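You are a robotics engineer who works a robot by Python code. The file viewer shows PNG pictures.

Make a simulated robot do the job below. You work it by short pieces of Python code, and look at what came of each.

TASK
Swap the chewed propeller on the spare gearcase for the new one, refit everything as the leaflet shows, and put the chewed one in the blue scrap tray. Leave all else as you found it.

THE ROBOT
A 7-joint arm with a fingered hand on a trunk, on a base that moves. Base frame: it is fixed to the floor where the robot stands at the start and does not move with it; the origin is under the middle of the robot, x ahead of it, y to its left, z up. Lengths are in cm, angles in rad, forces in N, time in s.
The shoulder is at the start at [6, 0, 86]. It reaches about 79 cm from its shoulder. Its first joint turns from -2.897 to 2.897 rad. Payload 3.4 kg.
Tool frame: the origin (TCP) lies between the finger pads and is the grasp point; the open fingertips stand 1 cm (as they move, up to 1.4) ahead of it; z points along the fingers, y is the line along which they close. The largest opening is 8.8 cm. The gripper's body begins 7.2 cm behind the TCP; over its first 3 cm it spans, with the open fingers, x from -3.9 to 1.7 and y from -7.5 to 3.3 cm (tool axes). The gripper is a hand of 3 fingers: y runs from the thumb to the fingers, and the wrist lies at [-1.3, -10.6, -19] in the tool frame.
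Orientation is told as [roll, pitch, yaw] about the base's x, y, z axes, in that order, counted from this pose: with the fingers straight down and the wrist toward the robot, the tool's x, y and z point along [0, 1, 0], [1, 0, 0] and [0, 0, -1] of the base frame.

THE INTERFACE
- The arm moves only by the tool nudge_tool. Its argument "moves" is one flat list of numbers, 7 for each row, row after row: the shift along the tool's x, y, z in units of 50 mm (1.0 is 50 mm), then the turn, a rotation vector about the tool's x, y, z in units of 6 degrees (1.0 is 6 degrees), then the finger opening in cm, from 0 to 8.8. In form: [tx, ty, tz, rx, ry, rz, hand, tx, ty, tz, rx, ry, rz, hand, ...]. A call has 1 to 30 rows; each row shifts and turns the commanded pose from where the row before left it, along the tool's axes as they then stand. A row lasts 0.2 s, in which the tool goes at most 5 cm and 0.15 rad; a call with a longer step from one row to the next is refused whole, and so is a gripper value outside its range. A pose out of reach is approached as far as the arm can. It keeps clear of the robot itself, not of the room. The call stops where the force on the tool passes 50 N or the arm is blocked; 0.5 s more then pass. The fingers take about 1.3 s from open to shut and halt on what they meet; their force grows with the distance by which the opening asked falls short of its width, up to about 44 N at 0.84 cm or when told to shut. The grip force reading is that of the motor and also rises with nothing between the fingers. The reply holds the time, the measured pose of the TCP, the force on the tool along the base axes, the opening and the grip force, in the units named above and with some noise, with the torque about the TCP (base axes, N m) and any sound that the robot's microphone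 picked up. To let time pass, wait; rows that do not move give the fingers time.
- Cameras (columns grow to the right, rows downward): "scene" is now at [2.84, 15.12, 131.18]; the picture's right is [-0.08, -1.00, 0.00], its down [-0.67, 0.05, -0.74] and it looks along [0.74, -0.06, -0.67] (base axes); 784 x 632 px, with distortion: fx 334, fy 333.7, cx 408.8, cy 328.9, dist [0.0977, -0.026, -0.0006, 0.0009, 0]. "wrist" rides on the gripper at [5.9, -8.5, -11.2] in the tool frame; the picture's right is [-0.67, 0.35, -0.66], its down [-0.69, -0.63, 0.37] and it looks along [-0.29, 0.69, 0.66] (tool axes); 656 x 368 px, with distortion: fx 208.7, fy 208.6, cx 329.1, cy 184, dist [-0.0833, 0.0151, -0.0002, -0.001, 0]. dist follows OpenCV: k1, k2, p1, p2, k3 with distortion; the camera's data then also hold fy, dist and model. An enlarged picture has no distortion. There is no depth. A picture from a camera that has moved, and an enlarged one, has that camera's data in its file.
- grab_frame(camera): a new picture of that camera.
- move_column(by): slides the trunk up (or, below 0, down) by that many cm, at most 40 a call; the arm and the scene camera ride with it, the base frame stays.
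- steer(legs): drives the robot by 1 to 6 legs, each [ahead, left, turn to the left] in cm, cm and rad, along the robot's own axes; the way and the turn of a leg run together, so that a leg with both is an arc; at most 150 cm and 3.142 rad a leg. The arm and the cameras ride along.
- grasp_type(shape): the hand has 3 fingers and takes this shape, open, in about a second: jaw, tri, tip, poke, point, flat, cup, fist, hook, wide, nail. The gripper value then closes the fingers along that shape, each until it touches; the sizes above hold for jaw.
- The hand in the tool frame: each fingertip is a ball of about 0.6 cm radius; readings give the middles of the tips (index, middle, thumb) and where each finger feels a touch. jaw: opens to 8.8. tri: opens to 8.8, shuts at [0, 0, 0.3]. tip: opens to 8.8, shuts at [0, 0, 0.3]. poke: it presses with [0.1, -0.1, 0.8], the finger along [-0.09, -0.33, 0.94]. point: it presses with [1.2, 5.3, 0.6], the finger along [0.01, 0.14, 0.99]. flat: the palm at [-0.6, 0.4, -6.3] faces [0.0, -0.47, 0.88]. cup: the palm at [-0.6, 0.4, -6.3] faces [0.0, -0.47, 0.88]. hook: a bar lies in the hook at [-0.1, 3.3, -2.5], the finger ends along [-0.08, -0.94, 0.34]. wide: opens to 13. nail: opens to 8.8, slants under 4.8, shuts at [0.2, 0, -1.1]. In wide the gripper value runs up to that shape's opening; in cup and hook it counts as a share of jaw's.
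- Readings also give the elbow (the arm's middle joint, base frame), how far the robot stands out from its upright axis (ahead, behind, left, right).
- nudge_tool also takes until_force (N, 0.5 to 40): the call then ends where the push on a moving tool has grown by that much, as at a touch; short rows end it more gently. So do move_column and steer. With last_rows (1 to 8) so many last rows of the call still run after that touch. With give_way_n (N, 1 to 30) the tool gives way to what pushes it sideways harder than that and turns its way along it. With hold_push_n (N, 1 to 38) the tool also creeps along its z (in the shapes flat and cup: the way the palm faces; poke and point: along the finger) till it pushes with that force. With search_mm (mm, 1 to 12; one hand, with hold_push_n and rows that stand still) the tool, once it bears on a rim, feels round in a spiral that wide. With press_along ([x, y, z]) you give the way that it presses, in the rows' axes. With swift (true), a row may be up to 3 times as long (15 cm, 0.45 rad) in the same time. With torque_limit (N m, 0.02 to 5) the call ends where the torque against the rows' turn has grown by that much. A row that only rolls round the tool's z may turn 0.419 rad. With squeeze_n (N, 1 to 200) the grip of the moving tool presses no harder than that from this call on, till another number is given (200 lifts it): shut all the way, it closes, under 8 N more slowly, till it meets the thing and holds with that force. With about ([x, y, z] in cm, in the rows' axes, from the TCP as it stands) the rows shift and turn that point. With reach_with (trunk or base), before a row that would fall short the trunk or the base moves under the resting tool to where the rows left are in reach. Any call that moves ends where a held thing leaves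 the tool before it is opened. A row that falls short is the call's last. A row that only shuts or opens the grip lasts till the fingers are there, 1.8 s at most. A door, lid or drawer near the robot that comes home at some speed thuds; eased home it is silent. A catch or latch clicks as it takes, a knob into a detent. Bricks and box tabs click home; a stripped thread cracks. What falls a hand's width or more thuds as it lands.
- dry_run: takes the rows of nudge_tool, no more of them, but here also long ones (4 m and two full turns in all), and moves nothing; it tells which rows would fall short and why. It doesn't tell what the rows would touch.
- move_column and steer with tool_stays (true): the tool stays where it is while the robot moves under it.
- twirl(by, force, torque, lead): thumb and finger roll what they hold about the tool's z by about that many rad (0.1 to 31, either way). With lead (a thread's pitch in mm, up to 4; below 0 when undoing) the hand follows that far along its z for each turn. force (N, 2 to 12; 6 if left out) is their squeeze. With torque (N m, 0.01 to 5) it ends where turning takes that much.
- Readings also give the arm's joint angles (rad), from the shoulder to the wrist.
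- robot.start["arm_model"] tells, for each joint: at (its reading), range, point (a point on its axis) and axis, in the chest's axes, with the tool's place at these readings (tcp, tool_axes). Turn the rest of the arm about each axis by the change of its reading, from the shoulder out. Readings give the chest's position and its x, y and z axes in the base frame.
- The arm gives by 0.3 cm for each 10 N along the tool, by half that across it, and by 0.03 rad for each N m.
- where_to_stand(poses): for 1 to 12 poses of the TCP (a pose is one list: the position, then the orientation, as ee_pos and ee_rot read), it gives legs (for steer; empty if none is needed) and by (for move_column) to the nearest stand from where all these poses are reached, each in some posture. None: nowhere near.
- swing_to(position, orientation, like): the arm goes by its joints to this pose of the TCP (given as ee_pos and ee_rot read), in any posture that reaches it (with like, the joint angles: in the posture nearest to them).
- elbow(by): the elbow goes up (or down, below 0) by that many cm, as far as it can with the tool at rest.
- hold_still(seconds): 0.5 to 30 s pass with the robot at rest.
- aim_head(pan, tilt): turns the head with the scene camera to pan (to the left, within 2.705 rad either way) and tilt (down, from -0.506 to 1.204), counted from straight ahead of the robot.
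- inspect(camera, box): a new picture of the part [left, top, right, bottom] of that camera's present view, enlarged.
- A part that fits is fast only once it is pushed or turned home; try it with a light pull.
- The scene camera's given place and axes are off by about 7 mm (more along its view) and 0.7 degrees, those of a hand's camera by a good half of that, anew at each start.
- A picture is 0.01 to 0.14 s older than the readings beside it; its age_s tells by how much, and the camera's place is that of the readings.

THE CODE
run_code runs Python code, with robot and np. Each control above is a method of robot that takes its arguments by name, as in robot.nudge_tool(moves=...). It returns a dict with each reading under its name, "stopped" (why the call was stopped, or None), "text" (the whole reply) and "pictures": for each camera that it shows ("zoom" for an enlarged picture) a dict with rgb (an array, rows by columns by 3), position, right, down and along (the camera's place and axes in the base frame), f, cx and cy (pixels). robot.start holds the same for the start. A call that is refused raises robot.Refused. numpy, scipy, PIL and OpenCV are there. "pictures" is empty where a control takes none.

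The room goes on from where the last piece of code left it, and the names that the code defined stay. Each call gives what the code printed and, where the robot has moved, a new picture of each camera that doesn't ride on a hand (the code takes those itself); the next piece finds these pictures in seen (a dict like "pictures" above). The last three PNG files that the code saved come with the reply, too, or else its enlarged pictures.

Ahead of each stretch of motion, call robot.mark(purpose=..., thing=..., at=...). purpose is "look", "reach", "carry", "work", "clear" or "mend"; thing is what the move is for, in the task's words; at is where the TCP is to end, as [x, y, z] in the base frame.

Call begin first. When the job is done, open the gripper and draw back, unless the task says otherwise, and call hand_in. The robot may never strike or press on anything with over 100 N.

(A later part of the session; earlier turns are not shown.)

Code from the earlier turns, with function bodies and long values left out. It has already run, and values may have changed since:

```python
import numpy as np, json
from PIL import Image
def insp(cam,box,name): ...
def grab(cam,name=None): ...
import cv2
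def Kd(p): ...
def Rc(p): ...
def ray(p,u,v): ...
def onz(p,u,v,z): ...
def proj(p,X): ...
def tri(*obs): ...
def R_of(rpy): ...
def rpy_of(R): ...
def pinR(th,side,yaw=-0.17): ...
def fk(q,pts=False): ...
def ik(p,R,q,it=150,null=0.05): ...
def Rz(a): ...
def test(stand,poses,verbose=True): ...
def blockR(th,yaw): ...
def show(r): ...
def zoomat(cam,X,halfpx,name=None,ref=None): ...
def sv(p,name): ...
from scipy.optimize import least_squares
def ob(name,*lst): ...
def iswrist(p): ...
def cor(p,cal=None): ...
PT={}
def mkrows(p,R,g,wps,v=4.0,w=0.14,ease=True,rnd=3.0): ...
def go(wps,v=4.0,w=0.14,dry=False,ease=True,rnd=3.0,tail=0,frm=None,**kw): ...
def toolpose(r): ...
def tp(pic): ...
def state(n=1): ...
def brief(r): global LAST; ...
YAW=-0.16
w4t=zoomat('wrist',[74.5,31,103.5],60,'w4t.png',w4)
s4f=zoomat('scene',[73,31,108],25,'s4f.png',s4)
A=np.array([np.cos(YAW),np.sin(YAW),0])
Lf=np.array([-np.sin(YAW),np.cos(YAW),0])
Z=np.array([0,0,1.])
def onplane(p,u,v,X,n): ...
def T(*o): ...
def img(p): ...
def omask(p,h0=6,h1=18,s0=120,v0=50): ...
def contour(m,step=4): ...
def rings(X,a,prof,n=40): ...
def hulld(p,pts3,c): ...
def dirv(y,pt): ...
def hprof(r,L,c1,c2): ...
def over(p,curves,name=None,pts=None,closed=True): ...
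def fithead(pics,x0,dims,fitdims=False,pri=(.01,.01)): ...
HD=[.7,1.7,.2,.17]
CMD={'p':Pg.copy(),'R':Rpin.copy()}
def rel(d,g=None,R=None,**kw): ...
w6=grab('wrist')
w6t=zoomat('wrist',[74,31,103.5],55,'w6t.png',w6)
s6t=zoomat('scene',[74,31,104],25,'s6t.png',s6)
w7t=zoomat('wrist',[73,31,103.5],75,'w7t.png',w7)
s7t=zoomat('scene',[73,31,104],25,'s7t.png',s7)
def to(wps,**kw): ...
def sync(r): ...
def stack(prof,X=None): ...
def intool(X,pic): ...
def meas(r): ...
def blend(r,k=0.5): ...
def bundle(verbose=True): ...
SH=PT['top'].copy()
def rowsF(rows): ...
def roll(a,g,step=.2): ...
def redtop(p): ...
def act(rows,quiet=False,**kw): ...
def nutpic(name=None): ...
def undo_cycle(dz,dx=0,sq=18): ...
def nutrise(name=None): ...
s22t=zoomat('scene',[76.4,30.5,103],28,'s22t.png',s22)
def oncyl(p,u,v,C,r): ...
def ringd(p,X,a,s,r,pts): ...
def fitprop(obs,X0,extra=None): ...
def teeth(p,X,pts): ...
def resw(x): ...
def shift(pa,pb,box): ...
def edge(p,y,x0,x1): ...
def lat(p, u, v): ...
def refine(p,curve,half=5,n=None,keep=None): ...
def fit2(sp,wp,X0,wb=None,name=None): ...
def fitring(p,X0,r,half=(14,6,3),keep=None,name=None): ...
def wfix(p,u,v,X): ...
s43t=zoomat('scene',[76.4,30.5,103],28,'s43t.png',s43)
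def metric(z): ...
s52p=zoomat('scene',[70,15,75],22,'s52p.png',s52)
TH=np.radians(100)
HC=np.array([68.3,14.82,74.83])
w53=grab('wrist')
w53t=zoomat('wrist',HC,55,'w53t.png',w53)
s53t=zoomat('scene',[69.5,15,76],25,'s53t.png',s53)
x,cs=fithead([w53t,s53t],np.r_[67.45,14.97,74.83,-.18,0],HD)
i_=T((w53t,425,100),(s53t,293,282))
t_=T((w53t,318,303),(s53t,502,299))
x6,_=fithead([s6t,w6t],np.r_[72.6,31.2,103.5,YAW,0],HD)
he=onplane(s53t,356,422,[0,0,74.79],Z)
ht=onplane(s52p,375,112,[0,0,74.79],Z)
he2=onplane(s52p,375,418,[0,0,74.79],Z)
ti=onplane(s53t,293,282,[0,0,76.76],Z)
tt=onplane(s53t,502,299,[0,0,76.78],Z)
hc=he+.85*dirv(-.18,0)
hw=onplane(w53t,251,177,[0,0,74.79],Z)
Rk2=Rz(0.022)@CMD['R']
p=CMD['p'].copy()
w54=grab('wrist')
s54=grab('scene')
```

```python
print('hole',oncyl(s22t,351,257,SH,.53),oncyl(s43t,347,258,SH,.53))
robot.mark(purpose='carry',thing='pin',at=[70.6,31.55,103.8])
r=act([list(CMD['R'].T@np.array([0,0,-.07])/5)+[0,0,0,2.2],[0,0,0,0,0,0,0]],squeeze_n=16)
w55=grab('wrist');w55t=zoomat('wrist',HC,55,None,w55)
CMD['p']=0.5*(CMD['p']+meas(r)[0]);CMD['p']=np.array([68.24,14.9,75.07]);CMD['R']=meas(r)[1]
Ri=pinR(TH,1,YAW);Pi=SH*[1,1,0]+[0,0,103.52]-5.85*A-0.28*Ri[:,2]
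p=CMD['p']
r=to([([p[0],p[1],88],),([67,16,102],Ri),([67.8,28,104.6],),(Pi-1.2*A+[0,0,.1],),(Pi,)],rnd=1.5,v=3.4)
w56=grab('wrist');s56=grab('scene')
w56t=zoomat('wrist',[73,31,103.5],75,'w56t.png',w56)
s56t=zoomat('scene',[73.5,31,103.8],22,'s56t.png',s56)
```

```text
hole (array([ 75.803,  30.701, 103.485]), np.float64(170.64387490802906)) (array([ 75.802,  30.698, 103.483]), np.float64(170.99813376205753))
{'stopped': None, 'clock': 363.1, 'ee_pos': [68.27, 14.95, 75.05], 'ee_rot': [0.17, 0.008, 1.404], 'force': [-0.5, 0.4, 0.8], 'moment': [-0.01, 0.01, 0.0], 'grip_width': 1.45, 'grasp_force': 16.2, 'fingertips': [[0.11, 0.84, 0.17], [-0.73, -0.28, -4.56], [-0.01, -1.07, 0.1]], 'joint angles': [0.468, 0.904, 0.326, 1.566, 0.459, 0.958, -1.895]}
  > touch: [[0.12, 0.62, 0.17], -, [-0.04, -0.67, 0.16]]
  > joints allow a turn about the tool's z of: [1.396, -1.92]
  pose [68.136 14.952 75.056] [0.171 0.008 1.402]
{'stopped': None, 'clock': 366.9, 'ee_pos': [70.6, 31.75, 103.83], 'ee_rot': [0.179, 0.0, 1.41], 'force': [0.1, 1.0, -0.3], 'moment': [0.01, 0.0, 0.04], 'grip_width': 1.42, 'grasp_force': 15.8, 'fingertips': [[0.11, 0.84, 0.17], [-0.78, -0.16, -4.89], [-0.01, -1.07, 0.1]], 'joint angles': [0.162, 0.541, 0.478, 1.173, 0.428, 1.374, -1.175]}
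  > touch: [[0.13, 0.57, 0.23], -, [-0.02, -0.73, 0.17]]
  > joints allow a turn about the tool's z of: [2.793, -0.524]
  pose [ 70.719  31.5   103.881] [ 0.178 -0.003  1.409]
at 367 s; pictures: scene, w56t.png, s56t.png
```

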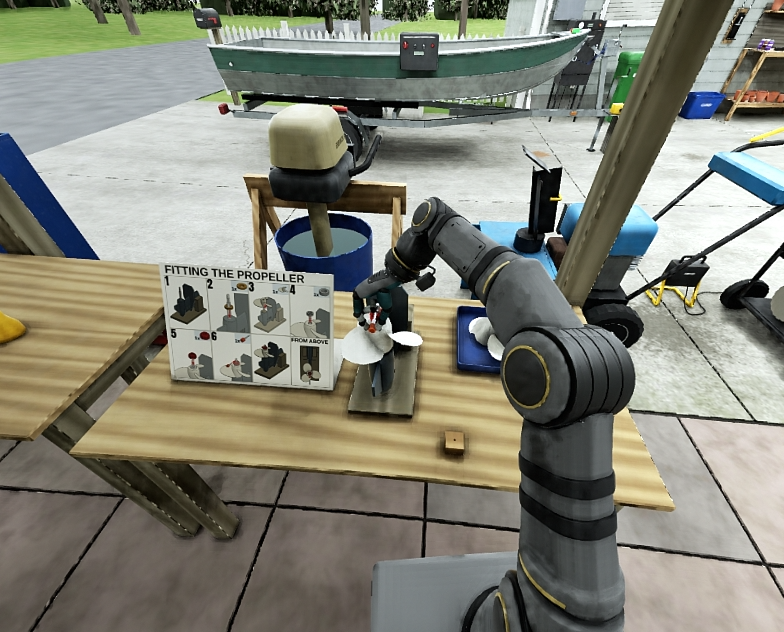

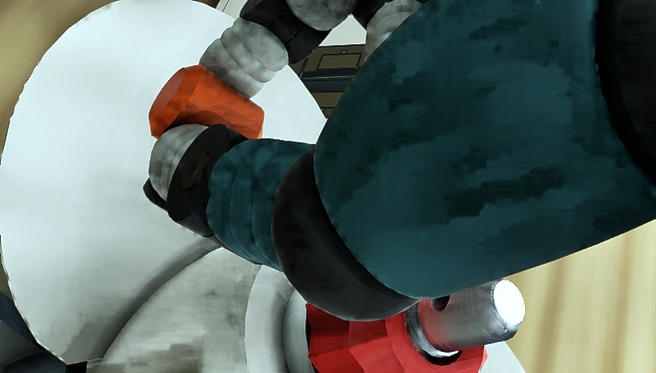

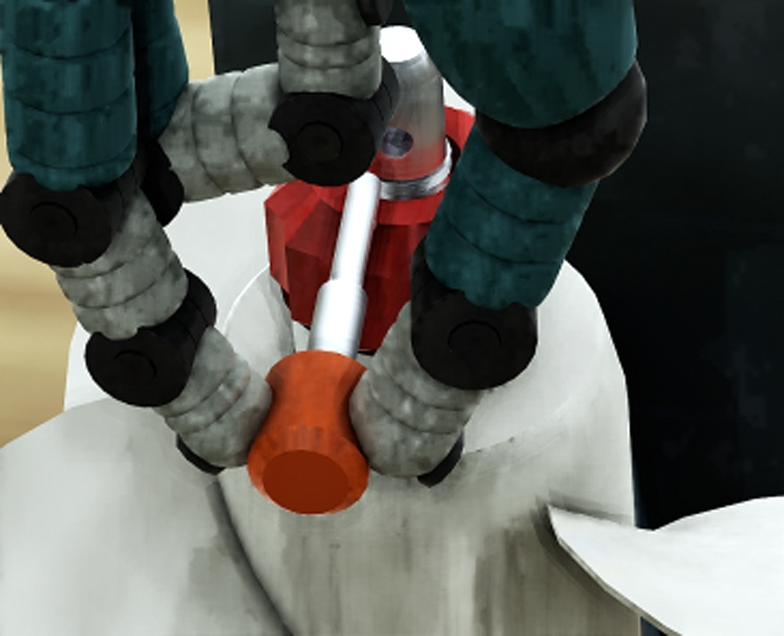

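```python
PINP=[(0,.5),(.2,.7),(1.43,.7),(1.6,.53),(1.6,.29),(3.22,.29),(3.3,.19),(5.22,.19),(5.42,.08)]
d0=dirv(-.161,0)
a=over(s52p,rings(he2,d0,PINP));Image.fromarray(cv2.resize(a[80:460,250:500],None,fx=2.5,fy=2.5,interpolation=cv2.INTER_CUBIC)).save('a.png')
w56h=zoomat('wrist',toolpose(r)[0],28,'b.png',w56)
s56z=zoomat('scene',[74.5,31,103.6],11,'c.png',s56)
```

```text
at 367 s; pictures: a.png, b.png, c.png
```

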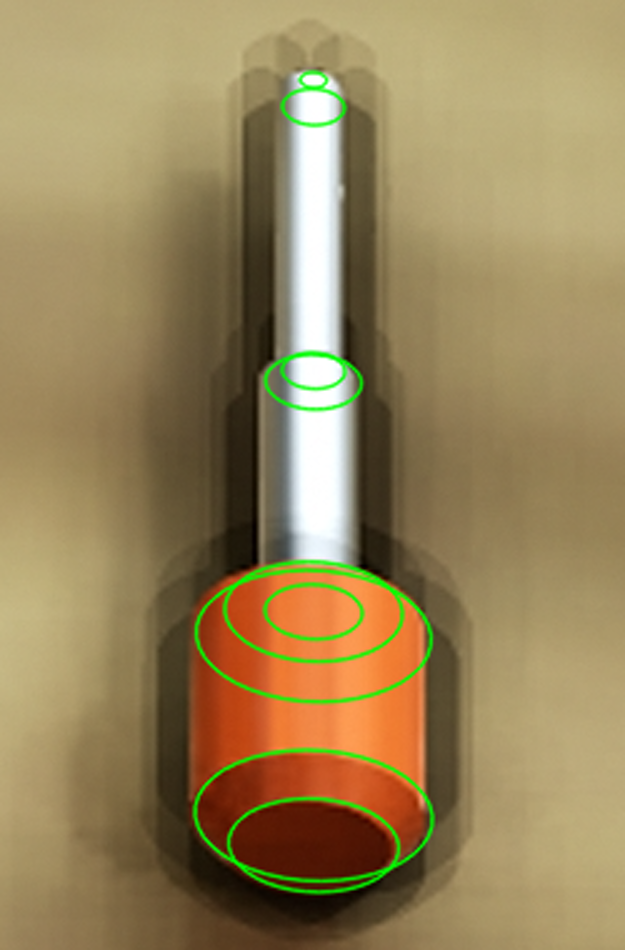

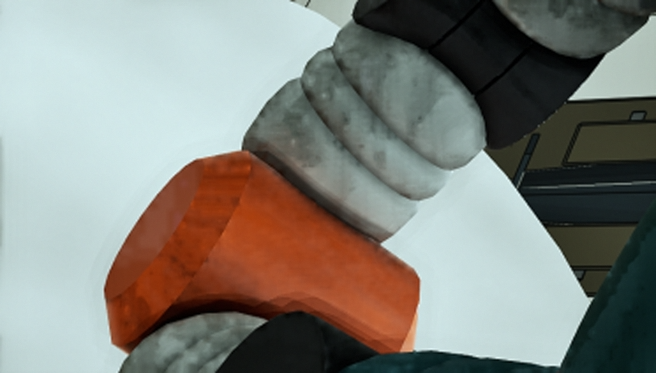

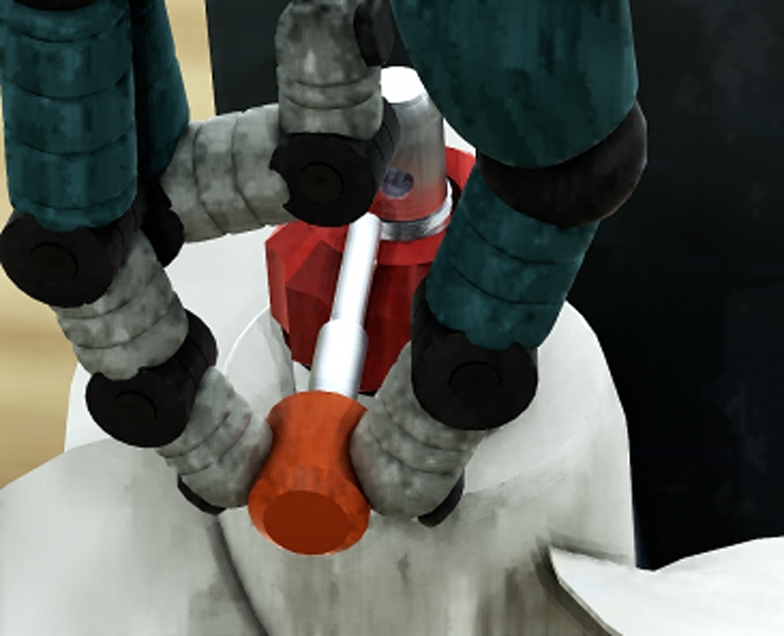

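```python
PINP=[(0,.5),(.2,.69),(1.4,.69),(1.55,.54),(1.55,.29),(3.22,.29),(3.3,.2),(5.25,.2),(5.4,.12)]
HOLE=np.array([75.803,30.70,103.485])
def sfix(p,u,v,X):
    return wfix(p,u,v,X)
def pinfit(sq,wq,spts,wpts,x0):
    def res(x):
        d=dirv(x[3],x[4]);out=[]
        for kind,pts in spts:
            if kind[0]=='ring': out.append(ringd(sq,x[:3],d,kind[1],kind[2],pts))
            else: out.append(hulld(sq,np.vstack(rings(x[:3],d,[PINP[i] for i in kind[1]])),np.array(pts,float)))
        for kind,pts in wpts:
            if kind[0]=='ring': out.append(ringd(wq,x[:3],d,kind[1],kind[2],pts)/2)
            else: out.append(hulld(wq,np.vstack(rings(x[:3],d,[PINP[i] for i in kind[1]])),np.array(pts,float))/2)
        return np.concatenate(out)
    s=least_squares(res,x0,x_scale=[.1,.1,.1,.02,.02],loss='soft_l1',diff_step=1e-5);x=s.x
    tip=x[:3]+5.4*dirv(x[3],x[4]);e=tip-HOLE;h=x[:3]-HOLE
    print('pose',x,'res',np.abs(s.fun).mean().round(2),'\ntip along,left,up',round(e@A,3),round(e@Lf,3),round(e[2],3),' head',round(h@A,3),round(h@Lf,3),round(h[2],3))
    return x
sq,e=sfix(s56t,395,141,HOLE);print(e,proj(sq,SH))
_,ew=wfix(w56t,509,302,SH);print(ew);wq=dict(cor(w56h));wq['position']=wq['position']+ew
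g=img(s56t).astype(float)[...,1]
def wedges(p,rows,x0,x1,thr=None):
    g=img(p).astype(float)[...,1];out=[]
    for y in rows:
        v=g[y,x0:x1];c=np.argmax(np.convolve(v,np.ones(9)/9,'same'));t=thr or 75
        l=c
        while l>0 and v[l]>t:l-=1
        rr=c
        while rr<len(v)-1 and v[rr]>t:rr+=1
        out+=[(x0+l+.5,y),(x0+rr-.5,y)]
    return out
th=wedges(s56t,[205,225,245,265],320,395);print(th)
spts=[(('ring',0,.5),[(263,482),(343,482),(303,450),(303,513),(274,459),(333,460)]),(('hull',[0,1,2,3]),[(248,468),(368,470),(322,350),(296,354),(345,355),(258,497),(355,498)]),
      (('hull',[4,5]),[(342,279),(318,292),(367,296)]),(('hull',[6,7,8]),th+[(370,173)])]
wpts=[(('hull',[0,1,2,3]),[(104,290),(120,247),(155,197),(195,160),(222,153),(250,151),(420,275),(419,310),(110,342)]),(('ring',.2,.69),[(252,175),(215,250),(175,305)]),(('ring',0,.5),[(200,172),(170,235),(135,277)])]
x=pinfit(sq,wq,spts,wpts,np.r_[69.9,31.7,103.5,YAW,0])
a=over(sq,rings(x[:3],dirv(*x[3:]),PINP));Image.fromarray(cv2.resize(a[110:530,220:460],None,fx=2.5,fy=2.5,interpolation=cv2.INTER_CUBIC)).save('a.png')
over(wq,rings(x[:3],dirv(*x[3:]),PINP[:4]),'b.png')
```

```text
[-0.003  0.025 -0.002] [[397.464  43.017]]
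[-0.128  0.151 -0.039]
[(np.float64(343.5), 205), (np.float64(377.5), 205), (np.float64(339.5), 225), (np.float64(373.5), 225), (np.float64(335.5), 245), (np.float64(369.5), 245), (np.float64(331.5), 265), (np.float64(364.5), 265)]
pose [ 69.739  31.755 103.517  -0.129  -0.006] res 1.54 
tip along,left,up -0.758 0.242 -0.002  head -6.155 0.075 0.032
at 367 s; pictures: a.png, b.png
```

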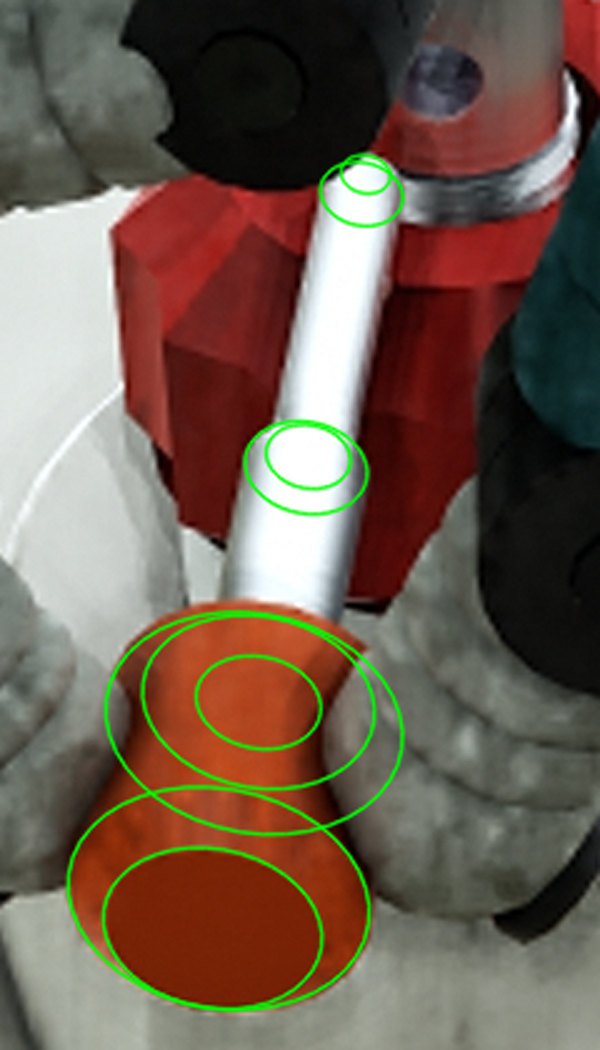

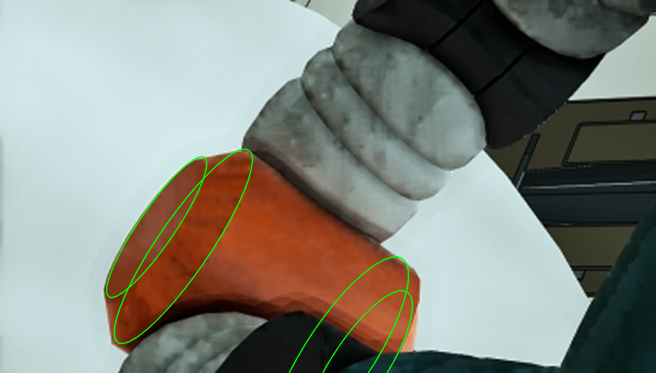

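```python
PINP=[(0,.5),(.2,.69),(1.48,.69),(1.58,.55),(1.58,.29),(3.22,.29),(3.3,.2),(5.25,.2),(5.4,.12)]
x=pinfit(sq,wq,spts,wpts,x)
# reference: just after the pull
th7=wedges(s7t,[255,275,295],315,385)
sp7=[(('ring',0,.5),[(266,510),(341,511),(303,479),(303,539)]),(('hull',[0,1,2,3]),[(246,494),(364,497),(316,382),(280,389),(345,390),(258,524),(350,527)]),
      (('hull',[4,5]),[(335,312),(311,324),(358,328)]),(('hull',[6,7,8]),th7+[(362,211)])]
q7,e=wfix(w7t,479,295,SH);print(e)
wp7=[(('hull',[0,1,2,3]),[(127,70),(134,45),(160,22),(182,19),(242,68),(241,88),(128,82)])]
x7=pinfit(cor(s7t),q7,sp7,wp7,np.r_[69.3,31.8,103.5,YAW,0])
# reference: seated
sp6=[(('ring',0,.5),[(327,561),(405,562),(366,529),(366,590)]),(('hull',[0,1,2,3]),[(314,545),(441,485),(385,439),(345,447),(428,455),(325,578)])]
q4,e=cor(w4t),0
x4=pinfit(cor(s4f),q4,sp6,[(('hull',[0,1,2,3]),[(196,170),(203,140),(228,116),(254,111),(312,160),(305,200),(262,229)])],np.r_[72.5,31.2,103.5,YAW,0])
```

```text
pose [ 69.737  31.754 103.507  -0.129  -0.005] res 1.07 
tip along,left,up -0.759 0.243 -0.003  head -6.156 0.075 0.022
[ 0.007 -0.071 -0.031]
pose [ 69.001  31.819 103.433  -0.114  -0.003] res 0.82 
tip along,left,up -1.499 0.271 -0.067  head -6.893 0.021 -0.052
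pose [ 72.464  31.239 103.523  -0.177   0.011] res 1.28 
tip along,left,up 2.016 -0.089 0.099  head -3.383 0.0 0.038
at 367 s; pictures: none, as the robot has not moved
```

```python
robot.mark(purpose='work',thing='pin',at=[73.4,31.1,103.8])
r=rel(0.42*A-0.10*Lf,R=Rz(-0.031)@CMD['R'],v=0.25,w=0.02,ease=False)
def pinlook(n):
    w=grab('wrist');s=grab('scene')
    wt=zoomat('wrist',[73,31,103.5],75,'w%dt.png'%n,w);st=zoomat('scene',[73.5,31,103.8],22,None,s)
    Image.fromarray(cv2.resize(img(st)[0:540,230:500],None,fx=2,fy=2,interpolation=cv2.INTER_CUBIC)).save('s%dt.png'%n)
    return w,s,wt,st
w57,s57,w57t,s57t=pinlook(57)
print('head',shift(s56t,s57t,(255,435,360,520)),'shoulder',shift(s56t,s57t,(305,255,385,310)),'hub',shift(s56t,s57t,(520,480,680,600)))
print(wedges(s57t,[185,205,225,245],330,420))
print('wrist head',shift(w56t,w57t,(140,55,270,135)),'shaft',shift(w56t,w57t,(470,275,535,345)),[ (p['cx'],p['cy'],p['f']) for p in (w56t,w57t,s56t,s57t)])
```

```text
{'stopped': None, 'clock': 367.9, 'ee_pos': [71.0, 31.56, 103.88], 'ee_rot': [0.176, -0.001, 1.379], 'force': [0.2, -0.2, -0.2], 'moment': [-0.01, 0.01, 0.01], 'grip_width': 1.42, 'grasp_force': 16.3, 'fingertips': [[0.11, 0.84, 0.17], [-0.78, -0.16, -4.89], [-0.01, -1.07, 0.1]], 'joint angles': [0.162, 0.539, 0.471, 1.171, 0.429, 1.36, -1.154]}
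  > touch: [[0.15, 0.56, 0.21], -, [0.07, -0.71, 0.26]]
  > joints allow a turn about the tool's z of: [2.793, -0.698]
  pose [ 71.032  31.452 103.872] [ 0.178 -0.002  1.377]
head (array([ 14.533, -26.234], dtype=float32), 0.949) shoulder (array([ 21.925, -24.408], dtype=float32), 0.988) hub (array([-0.084,  0.001], dtype=float32), 0.999)
[(np.float64(367.5), 185), (np.float64(402.5), 185), (np.float64(363.5), 205), (np.float64(398.5), 205), (np.float64(358.5), 225), (np.float64(392.5), 225), (np.float64(353.5), 245), (np.float64(387.5), 245)]
wrist head (array([13.278, 13.21 ], dtype=float32), 0.989) shaft (array([-228.679, -193.625], dtype=float32), 0.687) [(260.9, -71.4, 883.1), (274.3, -58.6, 885.2), (913.7, 448.5, 5497.2), (913.7, 448.5, 5497.2)]
at 368 s; pictures: scene, w57t.png, s57t.png
```

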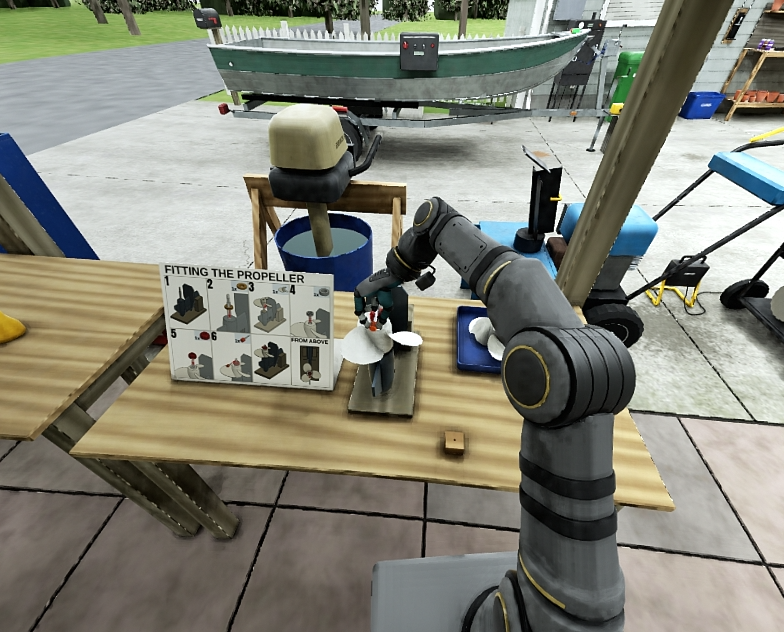

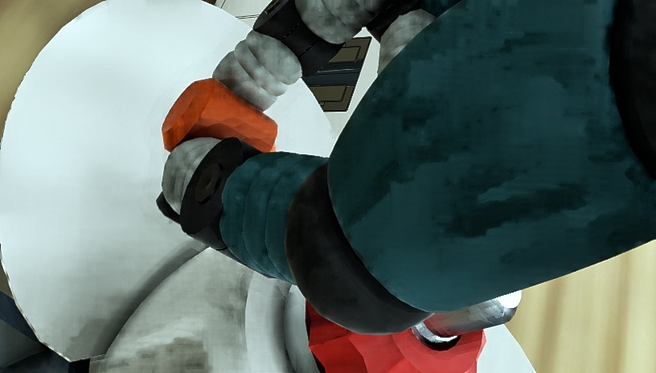

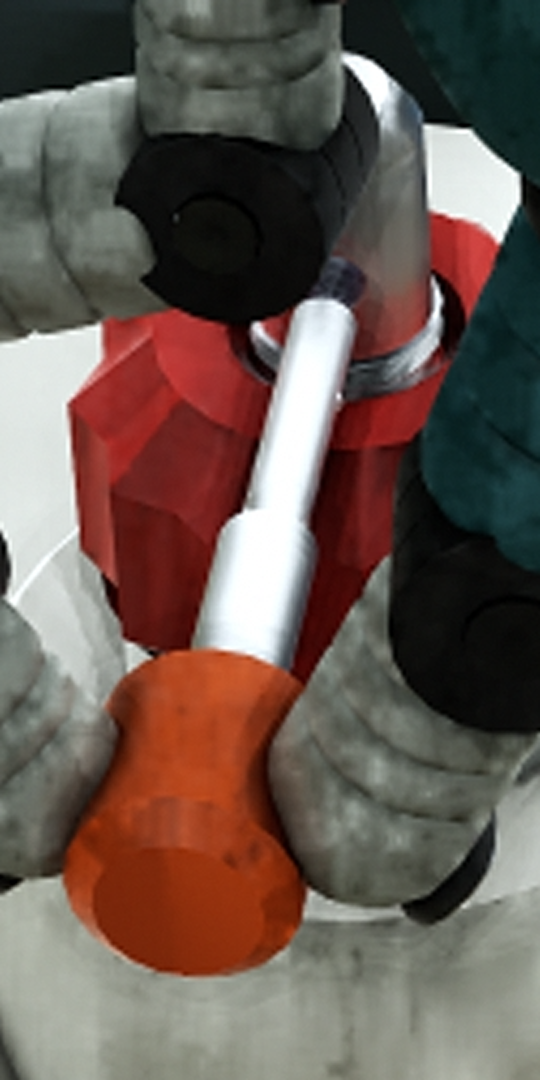

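```python
sh=np.array([14.5,-26.2]);ss=np.array([21.9,-24.4])
sp=[(spts[0][0],np.array(spts[0][1])+sh),(spts[1][0],[(262.5,442),(382.5,444),(272.5,471),(369.5,472),(330,324.5)]),(spts[2][0],np.array(spts[2][1])+ss),(('hull',[6,7,8]),wedges(s57t,[185,205,225,245],330,420)+[(395,149)])]
sq,e=sfix(s57t,395,141,HOLE)
# wrist camera: fix on the hub's static edges seen in both pictures
def wsnap(p,name=None):
    q=dict(cor(p));return q
def ringfix(p,specs):
    q=dict(cor(p));o0=np.array(q['position'],float);d=np.zeros(3)
    for half in (8,4,3):
        q['position']=o0+d;ob_=[(z,rad,refine(q,rings([SH[0],SH[1],z],Z,[(0,rad)],60)[0],half,keep=k)) for z,rad,k in specs]
        def res(y):
            q['position']=o0+y
            return np.concatenate([ringd(q,[SH[0],SH[1],z],Z,0,rad,pts) for z,rad,pts in ob_ if len(pts)]+[y/.1])
        d=least_squares(res,d,x_scale=.1,diff_step=None,loss='soft_l1').x
    q['position']=o0+d;return q,d
# in-hand head is unchanged, so carry the earlier wrist points over and use the hub's shift for the camera
print(shift(w56t,w57t,(225,262,300,365)),shift(w56t,w57t,(305,325,400,368)))
wq2=dict(wq);pos57=cor(w57t)['position'];
for k in('right','down','along'): wq2[k]=cor(w57t)[k]
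F=onplane(wfix(w56t,509,302,SH)[0],262,313,[0,0,99.95],Z)
sf,_=shift(w56t,w57t,(225,262,300,365))
q57,e57=wfix(w57t,262+sf[0],313+sf[1],F);print(e57);wq2['position']=q57['position']
x57=pinfit(sq,wq2,sp,wpts,x+[.4,-.17,0,-.03,0])
```

```text
(array([0.22 , 0.894], dtype=float32), 0.797) (array([  0.061, -10.842], dtype=float32), 0.788)
[-0.084  0.171  0.019]
pose [ 70.035  31.617 103.665  -0.168  -0.011] res 1.84 
tip along,left,up -0.441 -0.058 0.118  head -5.84 -0.013 0.18
at 368 s; pictures: none, as the robot has not moved
```

```python
a=img(w56t)[265:373,290:540];b=img(w57t)[265:373,290:540]
Image.fromarray(cv2.resize(np.vstack([a,b]),None,fx=4,fy=4,interpolation=cv2.INTER_CUBIC)).save('a.png')
w57z=zoomat('wrist',[76.3,30.3,102.8],45,'b.png',w57)
over(w57z,stack([(104.59,.32),(102.7,1.2),(102.7,.72),(102.85,.6)]),'c.png')
```

```text
at 368 s; pictures: a.png, b.png, c.png
```

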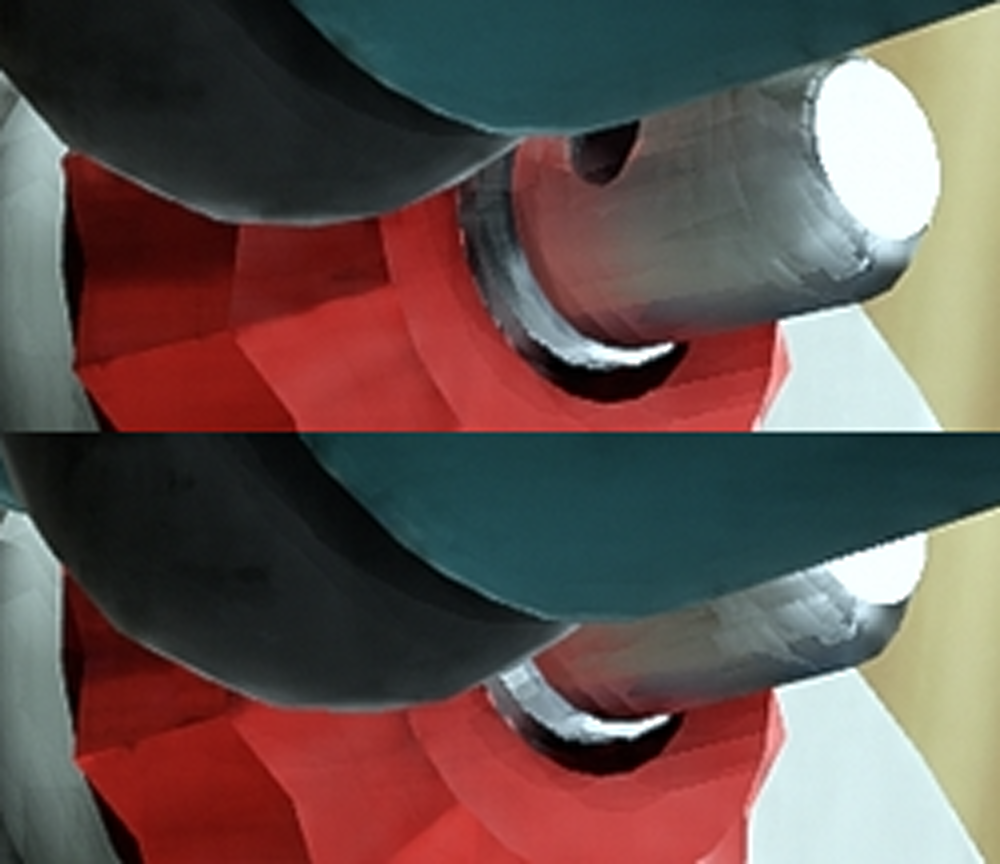

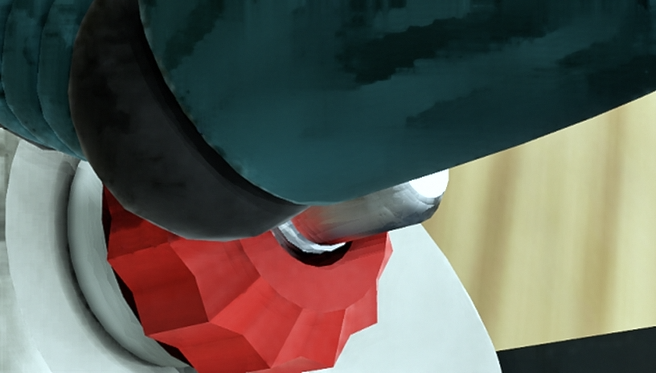

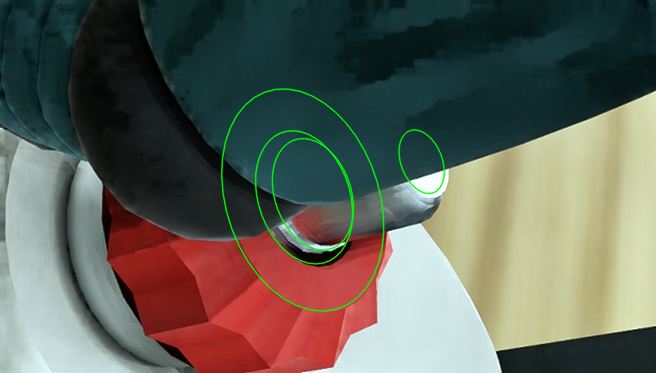

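```python
q57,e57=wfix(w57t,505.5,284.8,SH);print(e57);wq2['position']=q57['position']
x57=pinfit(sq,wq2,sp,wpts,x+[.4,-.17,0,-.03,0])
a=over(sq,rings(x57[:3],dirv(*x57[3:]),PINP)+[np.array([HOLE-3*A,HOLE+2*A])]);Image.fromarray(cv2.resize(a[100:500,240:480],None,fx=2.5,fy=2.5,interpolation=cv2.INTER_CUBIC)).save('a.png')
```

```text
[-0.015 -0.005 -0.017]
pose [ 70.177  31.595 103.5    -0.161  -0.002] res 1.14 
tip along,left,up -0.297 -0.019 0.003  head -5.697 -0.013 0.015
at 368 s; pictures: a.png
```

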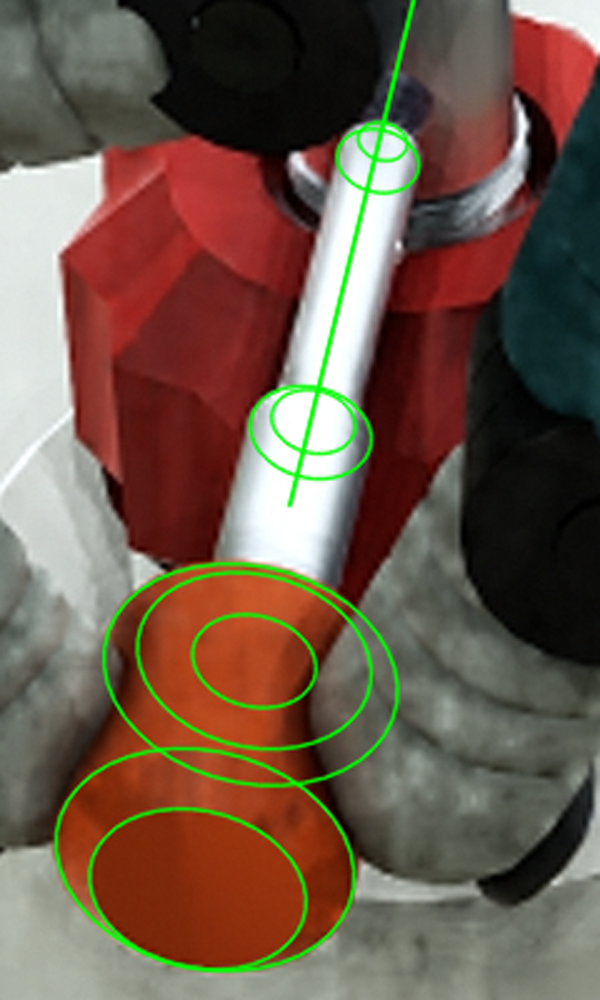

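```python
r=rel(1.0*A,v=0.2,until_force=4,ease=False)
if not r['stopped']:
    r=rel(1.6*A,v=0.25,until_force=12,ease=False)
w58,s58,w58t,s58t=pinlook(58)
sv(s58t,'a.png')
```

```text
{'stopped': None, 'clock': 369.6, 'ee_pos': [71.96, 31.42, 103.8], 'ee_rot': [0.176, -0.001, 1.379], 'force': [-2.5, 1.3, -0.1], 'moment': [0.01, -0.01, 0.02], 'grip_width': 1.42, 'grasp_force': 15.9, 'fingertips': [[0.11, 0.84, 0.17], [-0.78, -0.16, -4.89], [-0.01, -1.07, 0.1]], 'joint angles': [0.147, 0.588, 0.463, 1.096, 0.412, 1.386, -1.143]}
  > touch: [[0.12, 0.65, 0.32], -, [-0.03, -0.74, 0.23]]
  > joints allow a turn about the tool's z of: [2.618, -0.524]
  pose [ 71.979  31.305 103.886] [ 0.179 -0.001  1.38 ]
{'stopped': None, 'clock': 371.5, 'ee_pos': [73.26, 31.09, 103.82], 'ee_rot': [0.181, -0.002, 1.382], 'force': [-6.8, 2.5, 0.0], 'moment': [0.01, 0.0, 0.05], 'grip_width': 1.42, 'grasp_force': 16.3, 'fingertips': [[0.11, 1.03, 0.18], [-0.78, -0.16, -4.89], [0.17, -0.98, 0.11]], 'joint angles': [0.122, 0.661, 0.452, 0.981, 0.389, 1.428, -1.127]}
  > touch: [[0.14, 0.69, 0.32], -, [0.22, -0.72, 0.18]]
  > joints allow a turn about the tool's z of: [2.618, -0.349]
  pose [ 73.25   31.151 103.883] [ 0.18  -0.003  1.381]
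at 372 s; pictures: scene, w58t.png, s58t.png, a.png
```

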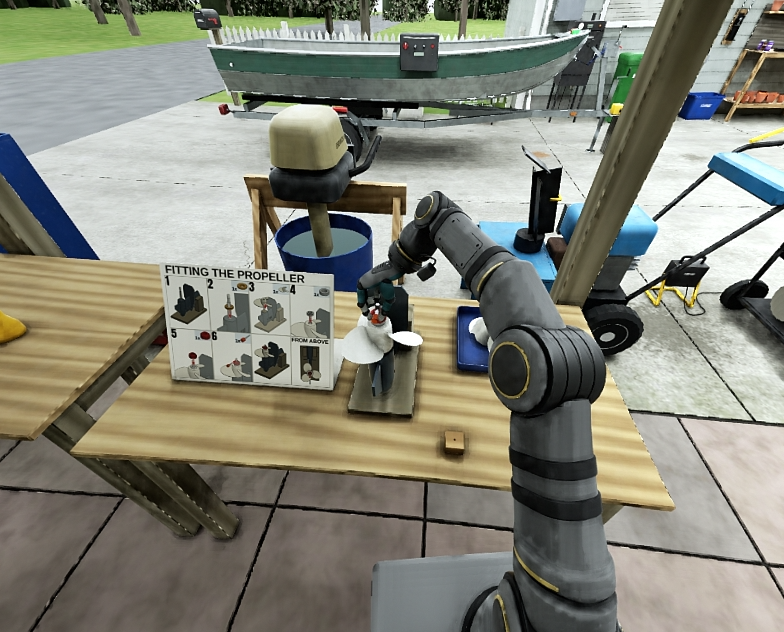

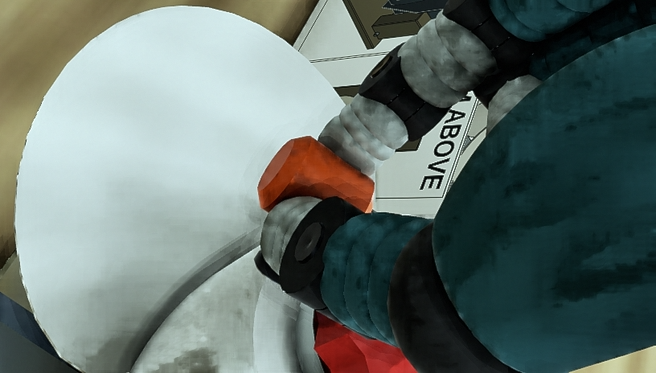

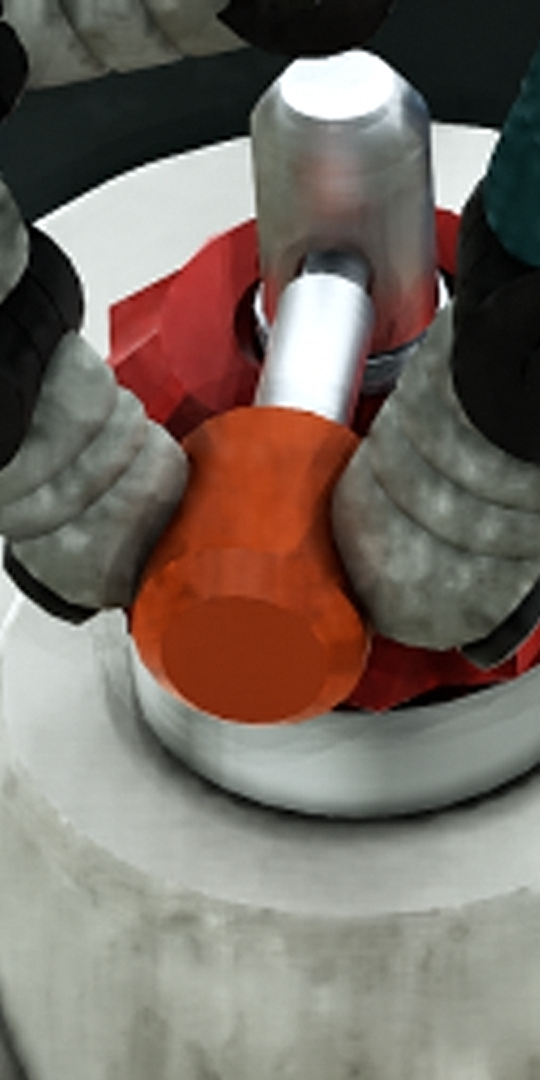

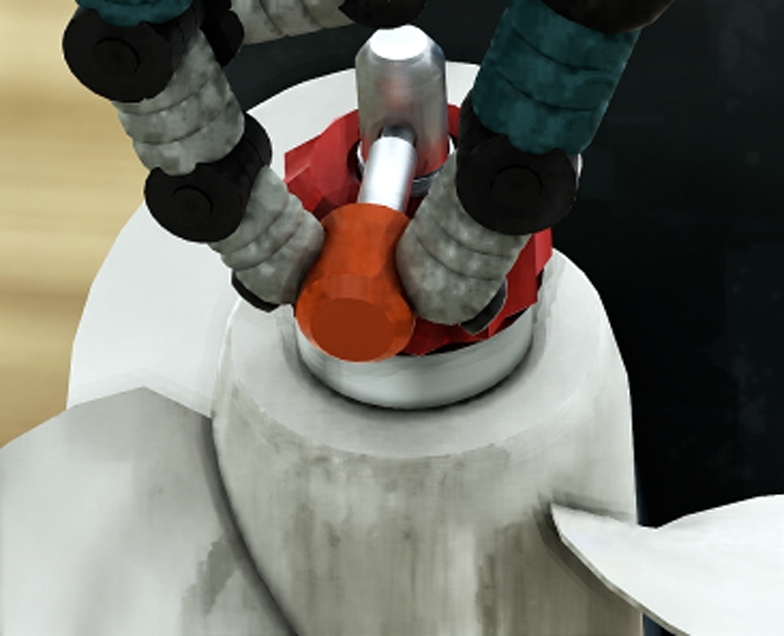

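```python
r=rel(0.5*A+0.04*Lf,v=0.12,until_force=9,ease=False)
w59,s59,w59t,s59t=pinlook(59)
q,e=sfix(s59t,397.5,43,SH)
a=over(q,rings(PT['head'],A,[(0,.5),(.2,.69)]));Image.fromarray(a).save('a.png')
```

```text
{'stopped': None, 'clock': 373.0, 'ee_pos': [73.65, 31.21, 103.84], 'ee_rot': [0.181, -0.002, 1.382], 'force': [-9.8, 2.9, -0.2], 'moment': [0.01, 0.01, 0.03], 'grip_width': 1.42, 'grasp_force': 15.4, 'fingertips': [[0.18, 0.87, 0.24], [-0.78, -0.16, -4.89], [0.2, -1.15, 0.11]], 'joint angles': [0.112, 0.684, 0.449, 0.946, 0.382, 1.44, -1.122]}
  > touch: [[0.04, 0.65, 0.28], -, [0.18, -0.69, 0.35]]
  > joints allow a turn about the tool's z of: [2.618, -0.349]
  > heard: snap
  pose [ 73.677  31.195 103.908] [ 0.18  -0.003  1.38 ]
at 373 s; pictures: scene, w59t.png, s59t.png, a.png
```

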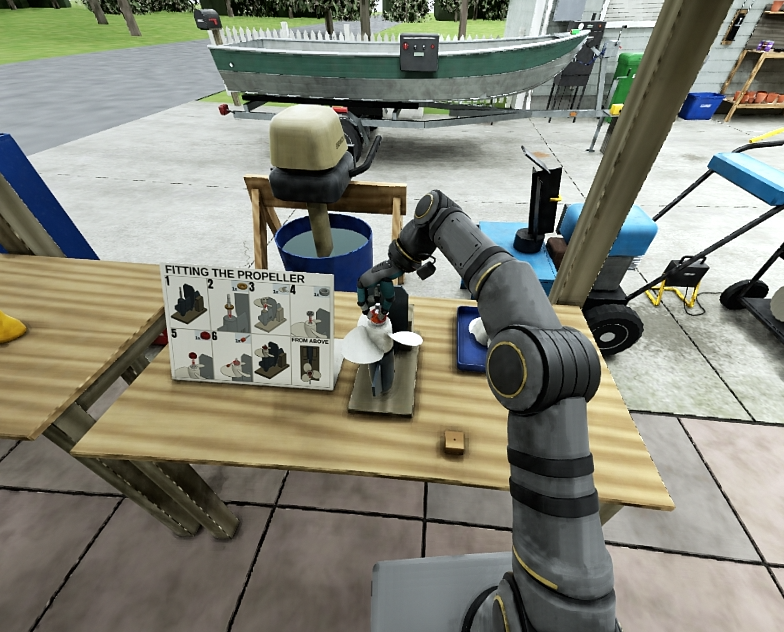

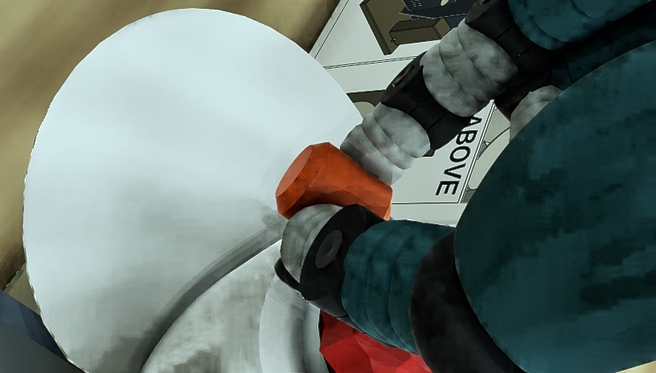

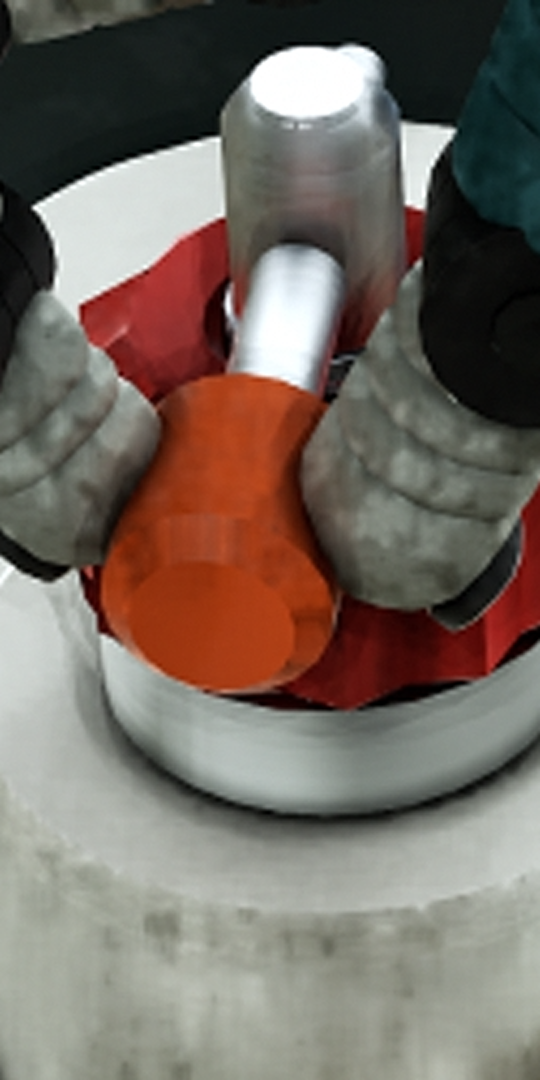

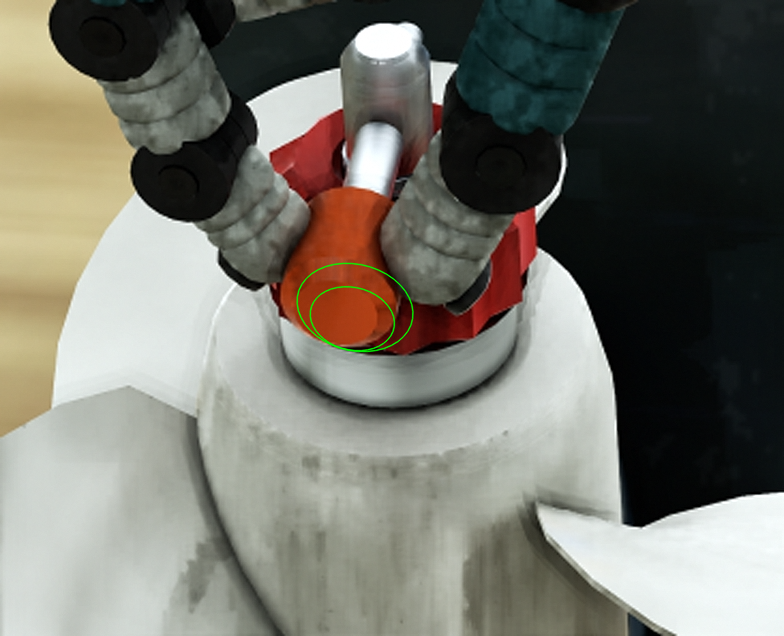

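```python
robot.mark(purpose='clear',thing='pin',at=[62,14,116])
r=act([list(CMD['R'].T@(-0.15*A)/5)+[0,0,0,0.0],[0,0,0,0,0,0,3.2]],quiet=True)
p=CMD['p']
r=to([(p-1.5*A+[0,0,5],None,4),([62,14,116],R_of([0,0,1.2]),8.0)],v=3.2)
s60=grab('scene');w60=grab('wrist')
f1=zoomat('scene',[75,30,104],25,'f1.png',s60)
f2=zoomat('wrist',[76,30.6,98],70,'f2.png',w60)
f3=zoomat('scene',[78,18,84],150,'f3.png',s60)
print('head now',proj(cor(f1),PT['head']),'top',proj(cor(f1),SH))
```

```text
374.7 None [73.89, 31.06, 103.91] [0.179, -0.001, 1.38] F [0.4, -0.1, -0.2] None M [-0.04, 0.03, 0.02] 3.04 []
{'stopped': None, 'clock': 377.4, 'ee_pos': [61.95, 14.19, 115.96], 'ee_rot': [-0.002, -0.001, 1.204], 'force': [0.1, -0.2, 0.8], 'moment': [0.0, 0.0, 0.02], 'grip_width': 7.88, 'grasp_force': 0.1, 'fingertips': [[0.0, 4.55, 0.3], [-0.75, -0.3, -3.98], [0.06, -4.64, 0.21]], 'joint angles': [0.6, 0.009, 0.302, 1.414, 0.646, 1.649, -1.428]}
  > joints allow a turn about the tool's z of: [3.142, -0.524]
  pose [ 62.141  14.056 116.021] [-0.    -0.002  1.202]
head now [[270.303 412.792]] top [[314.421 149.095]]
at 377 s; pictures: scene, f1.png, f2.png, f3.png
```

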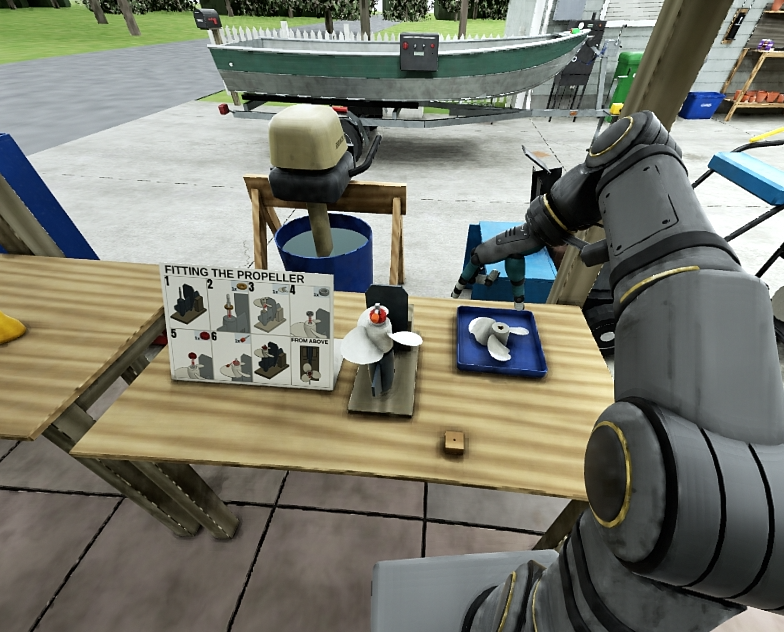

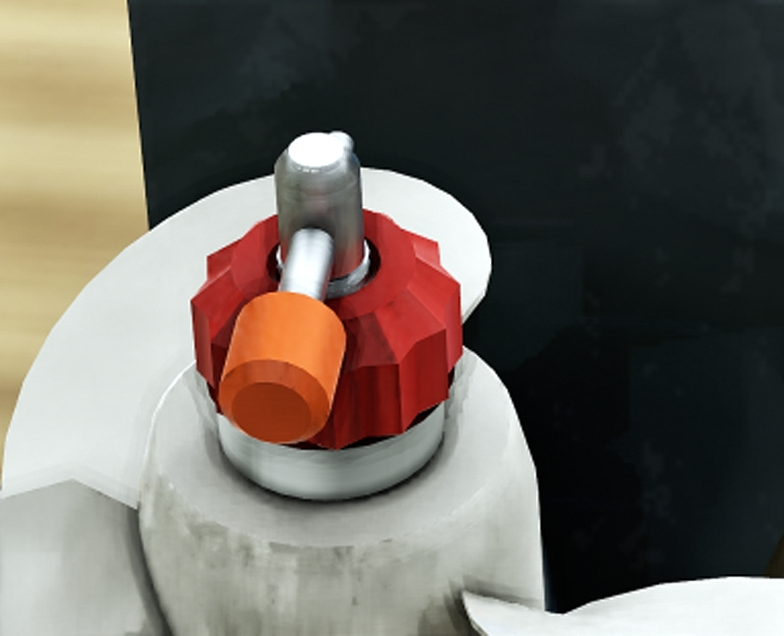

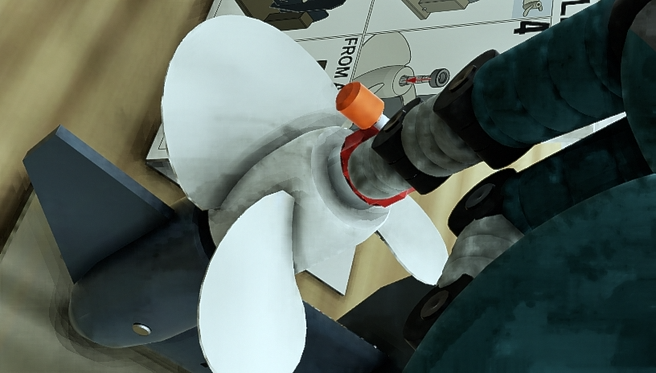

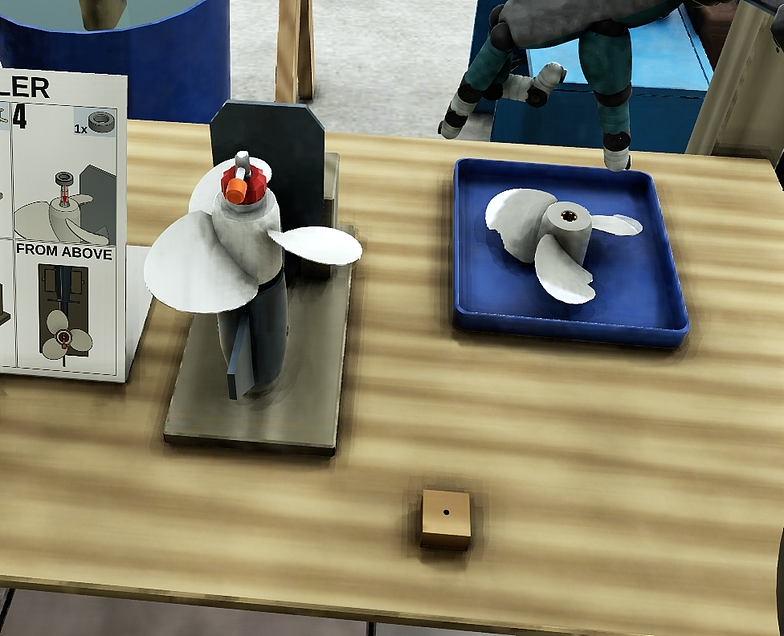

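Request:
hand_in()

```text
Handed in.
```

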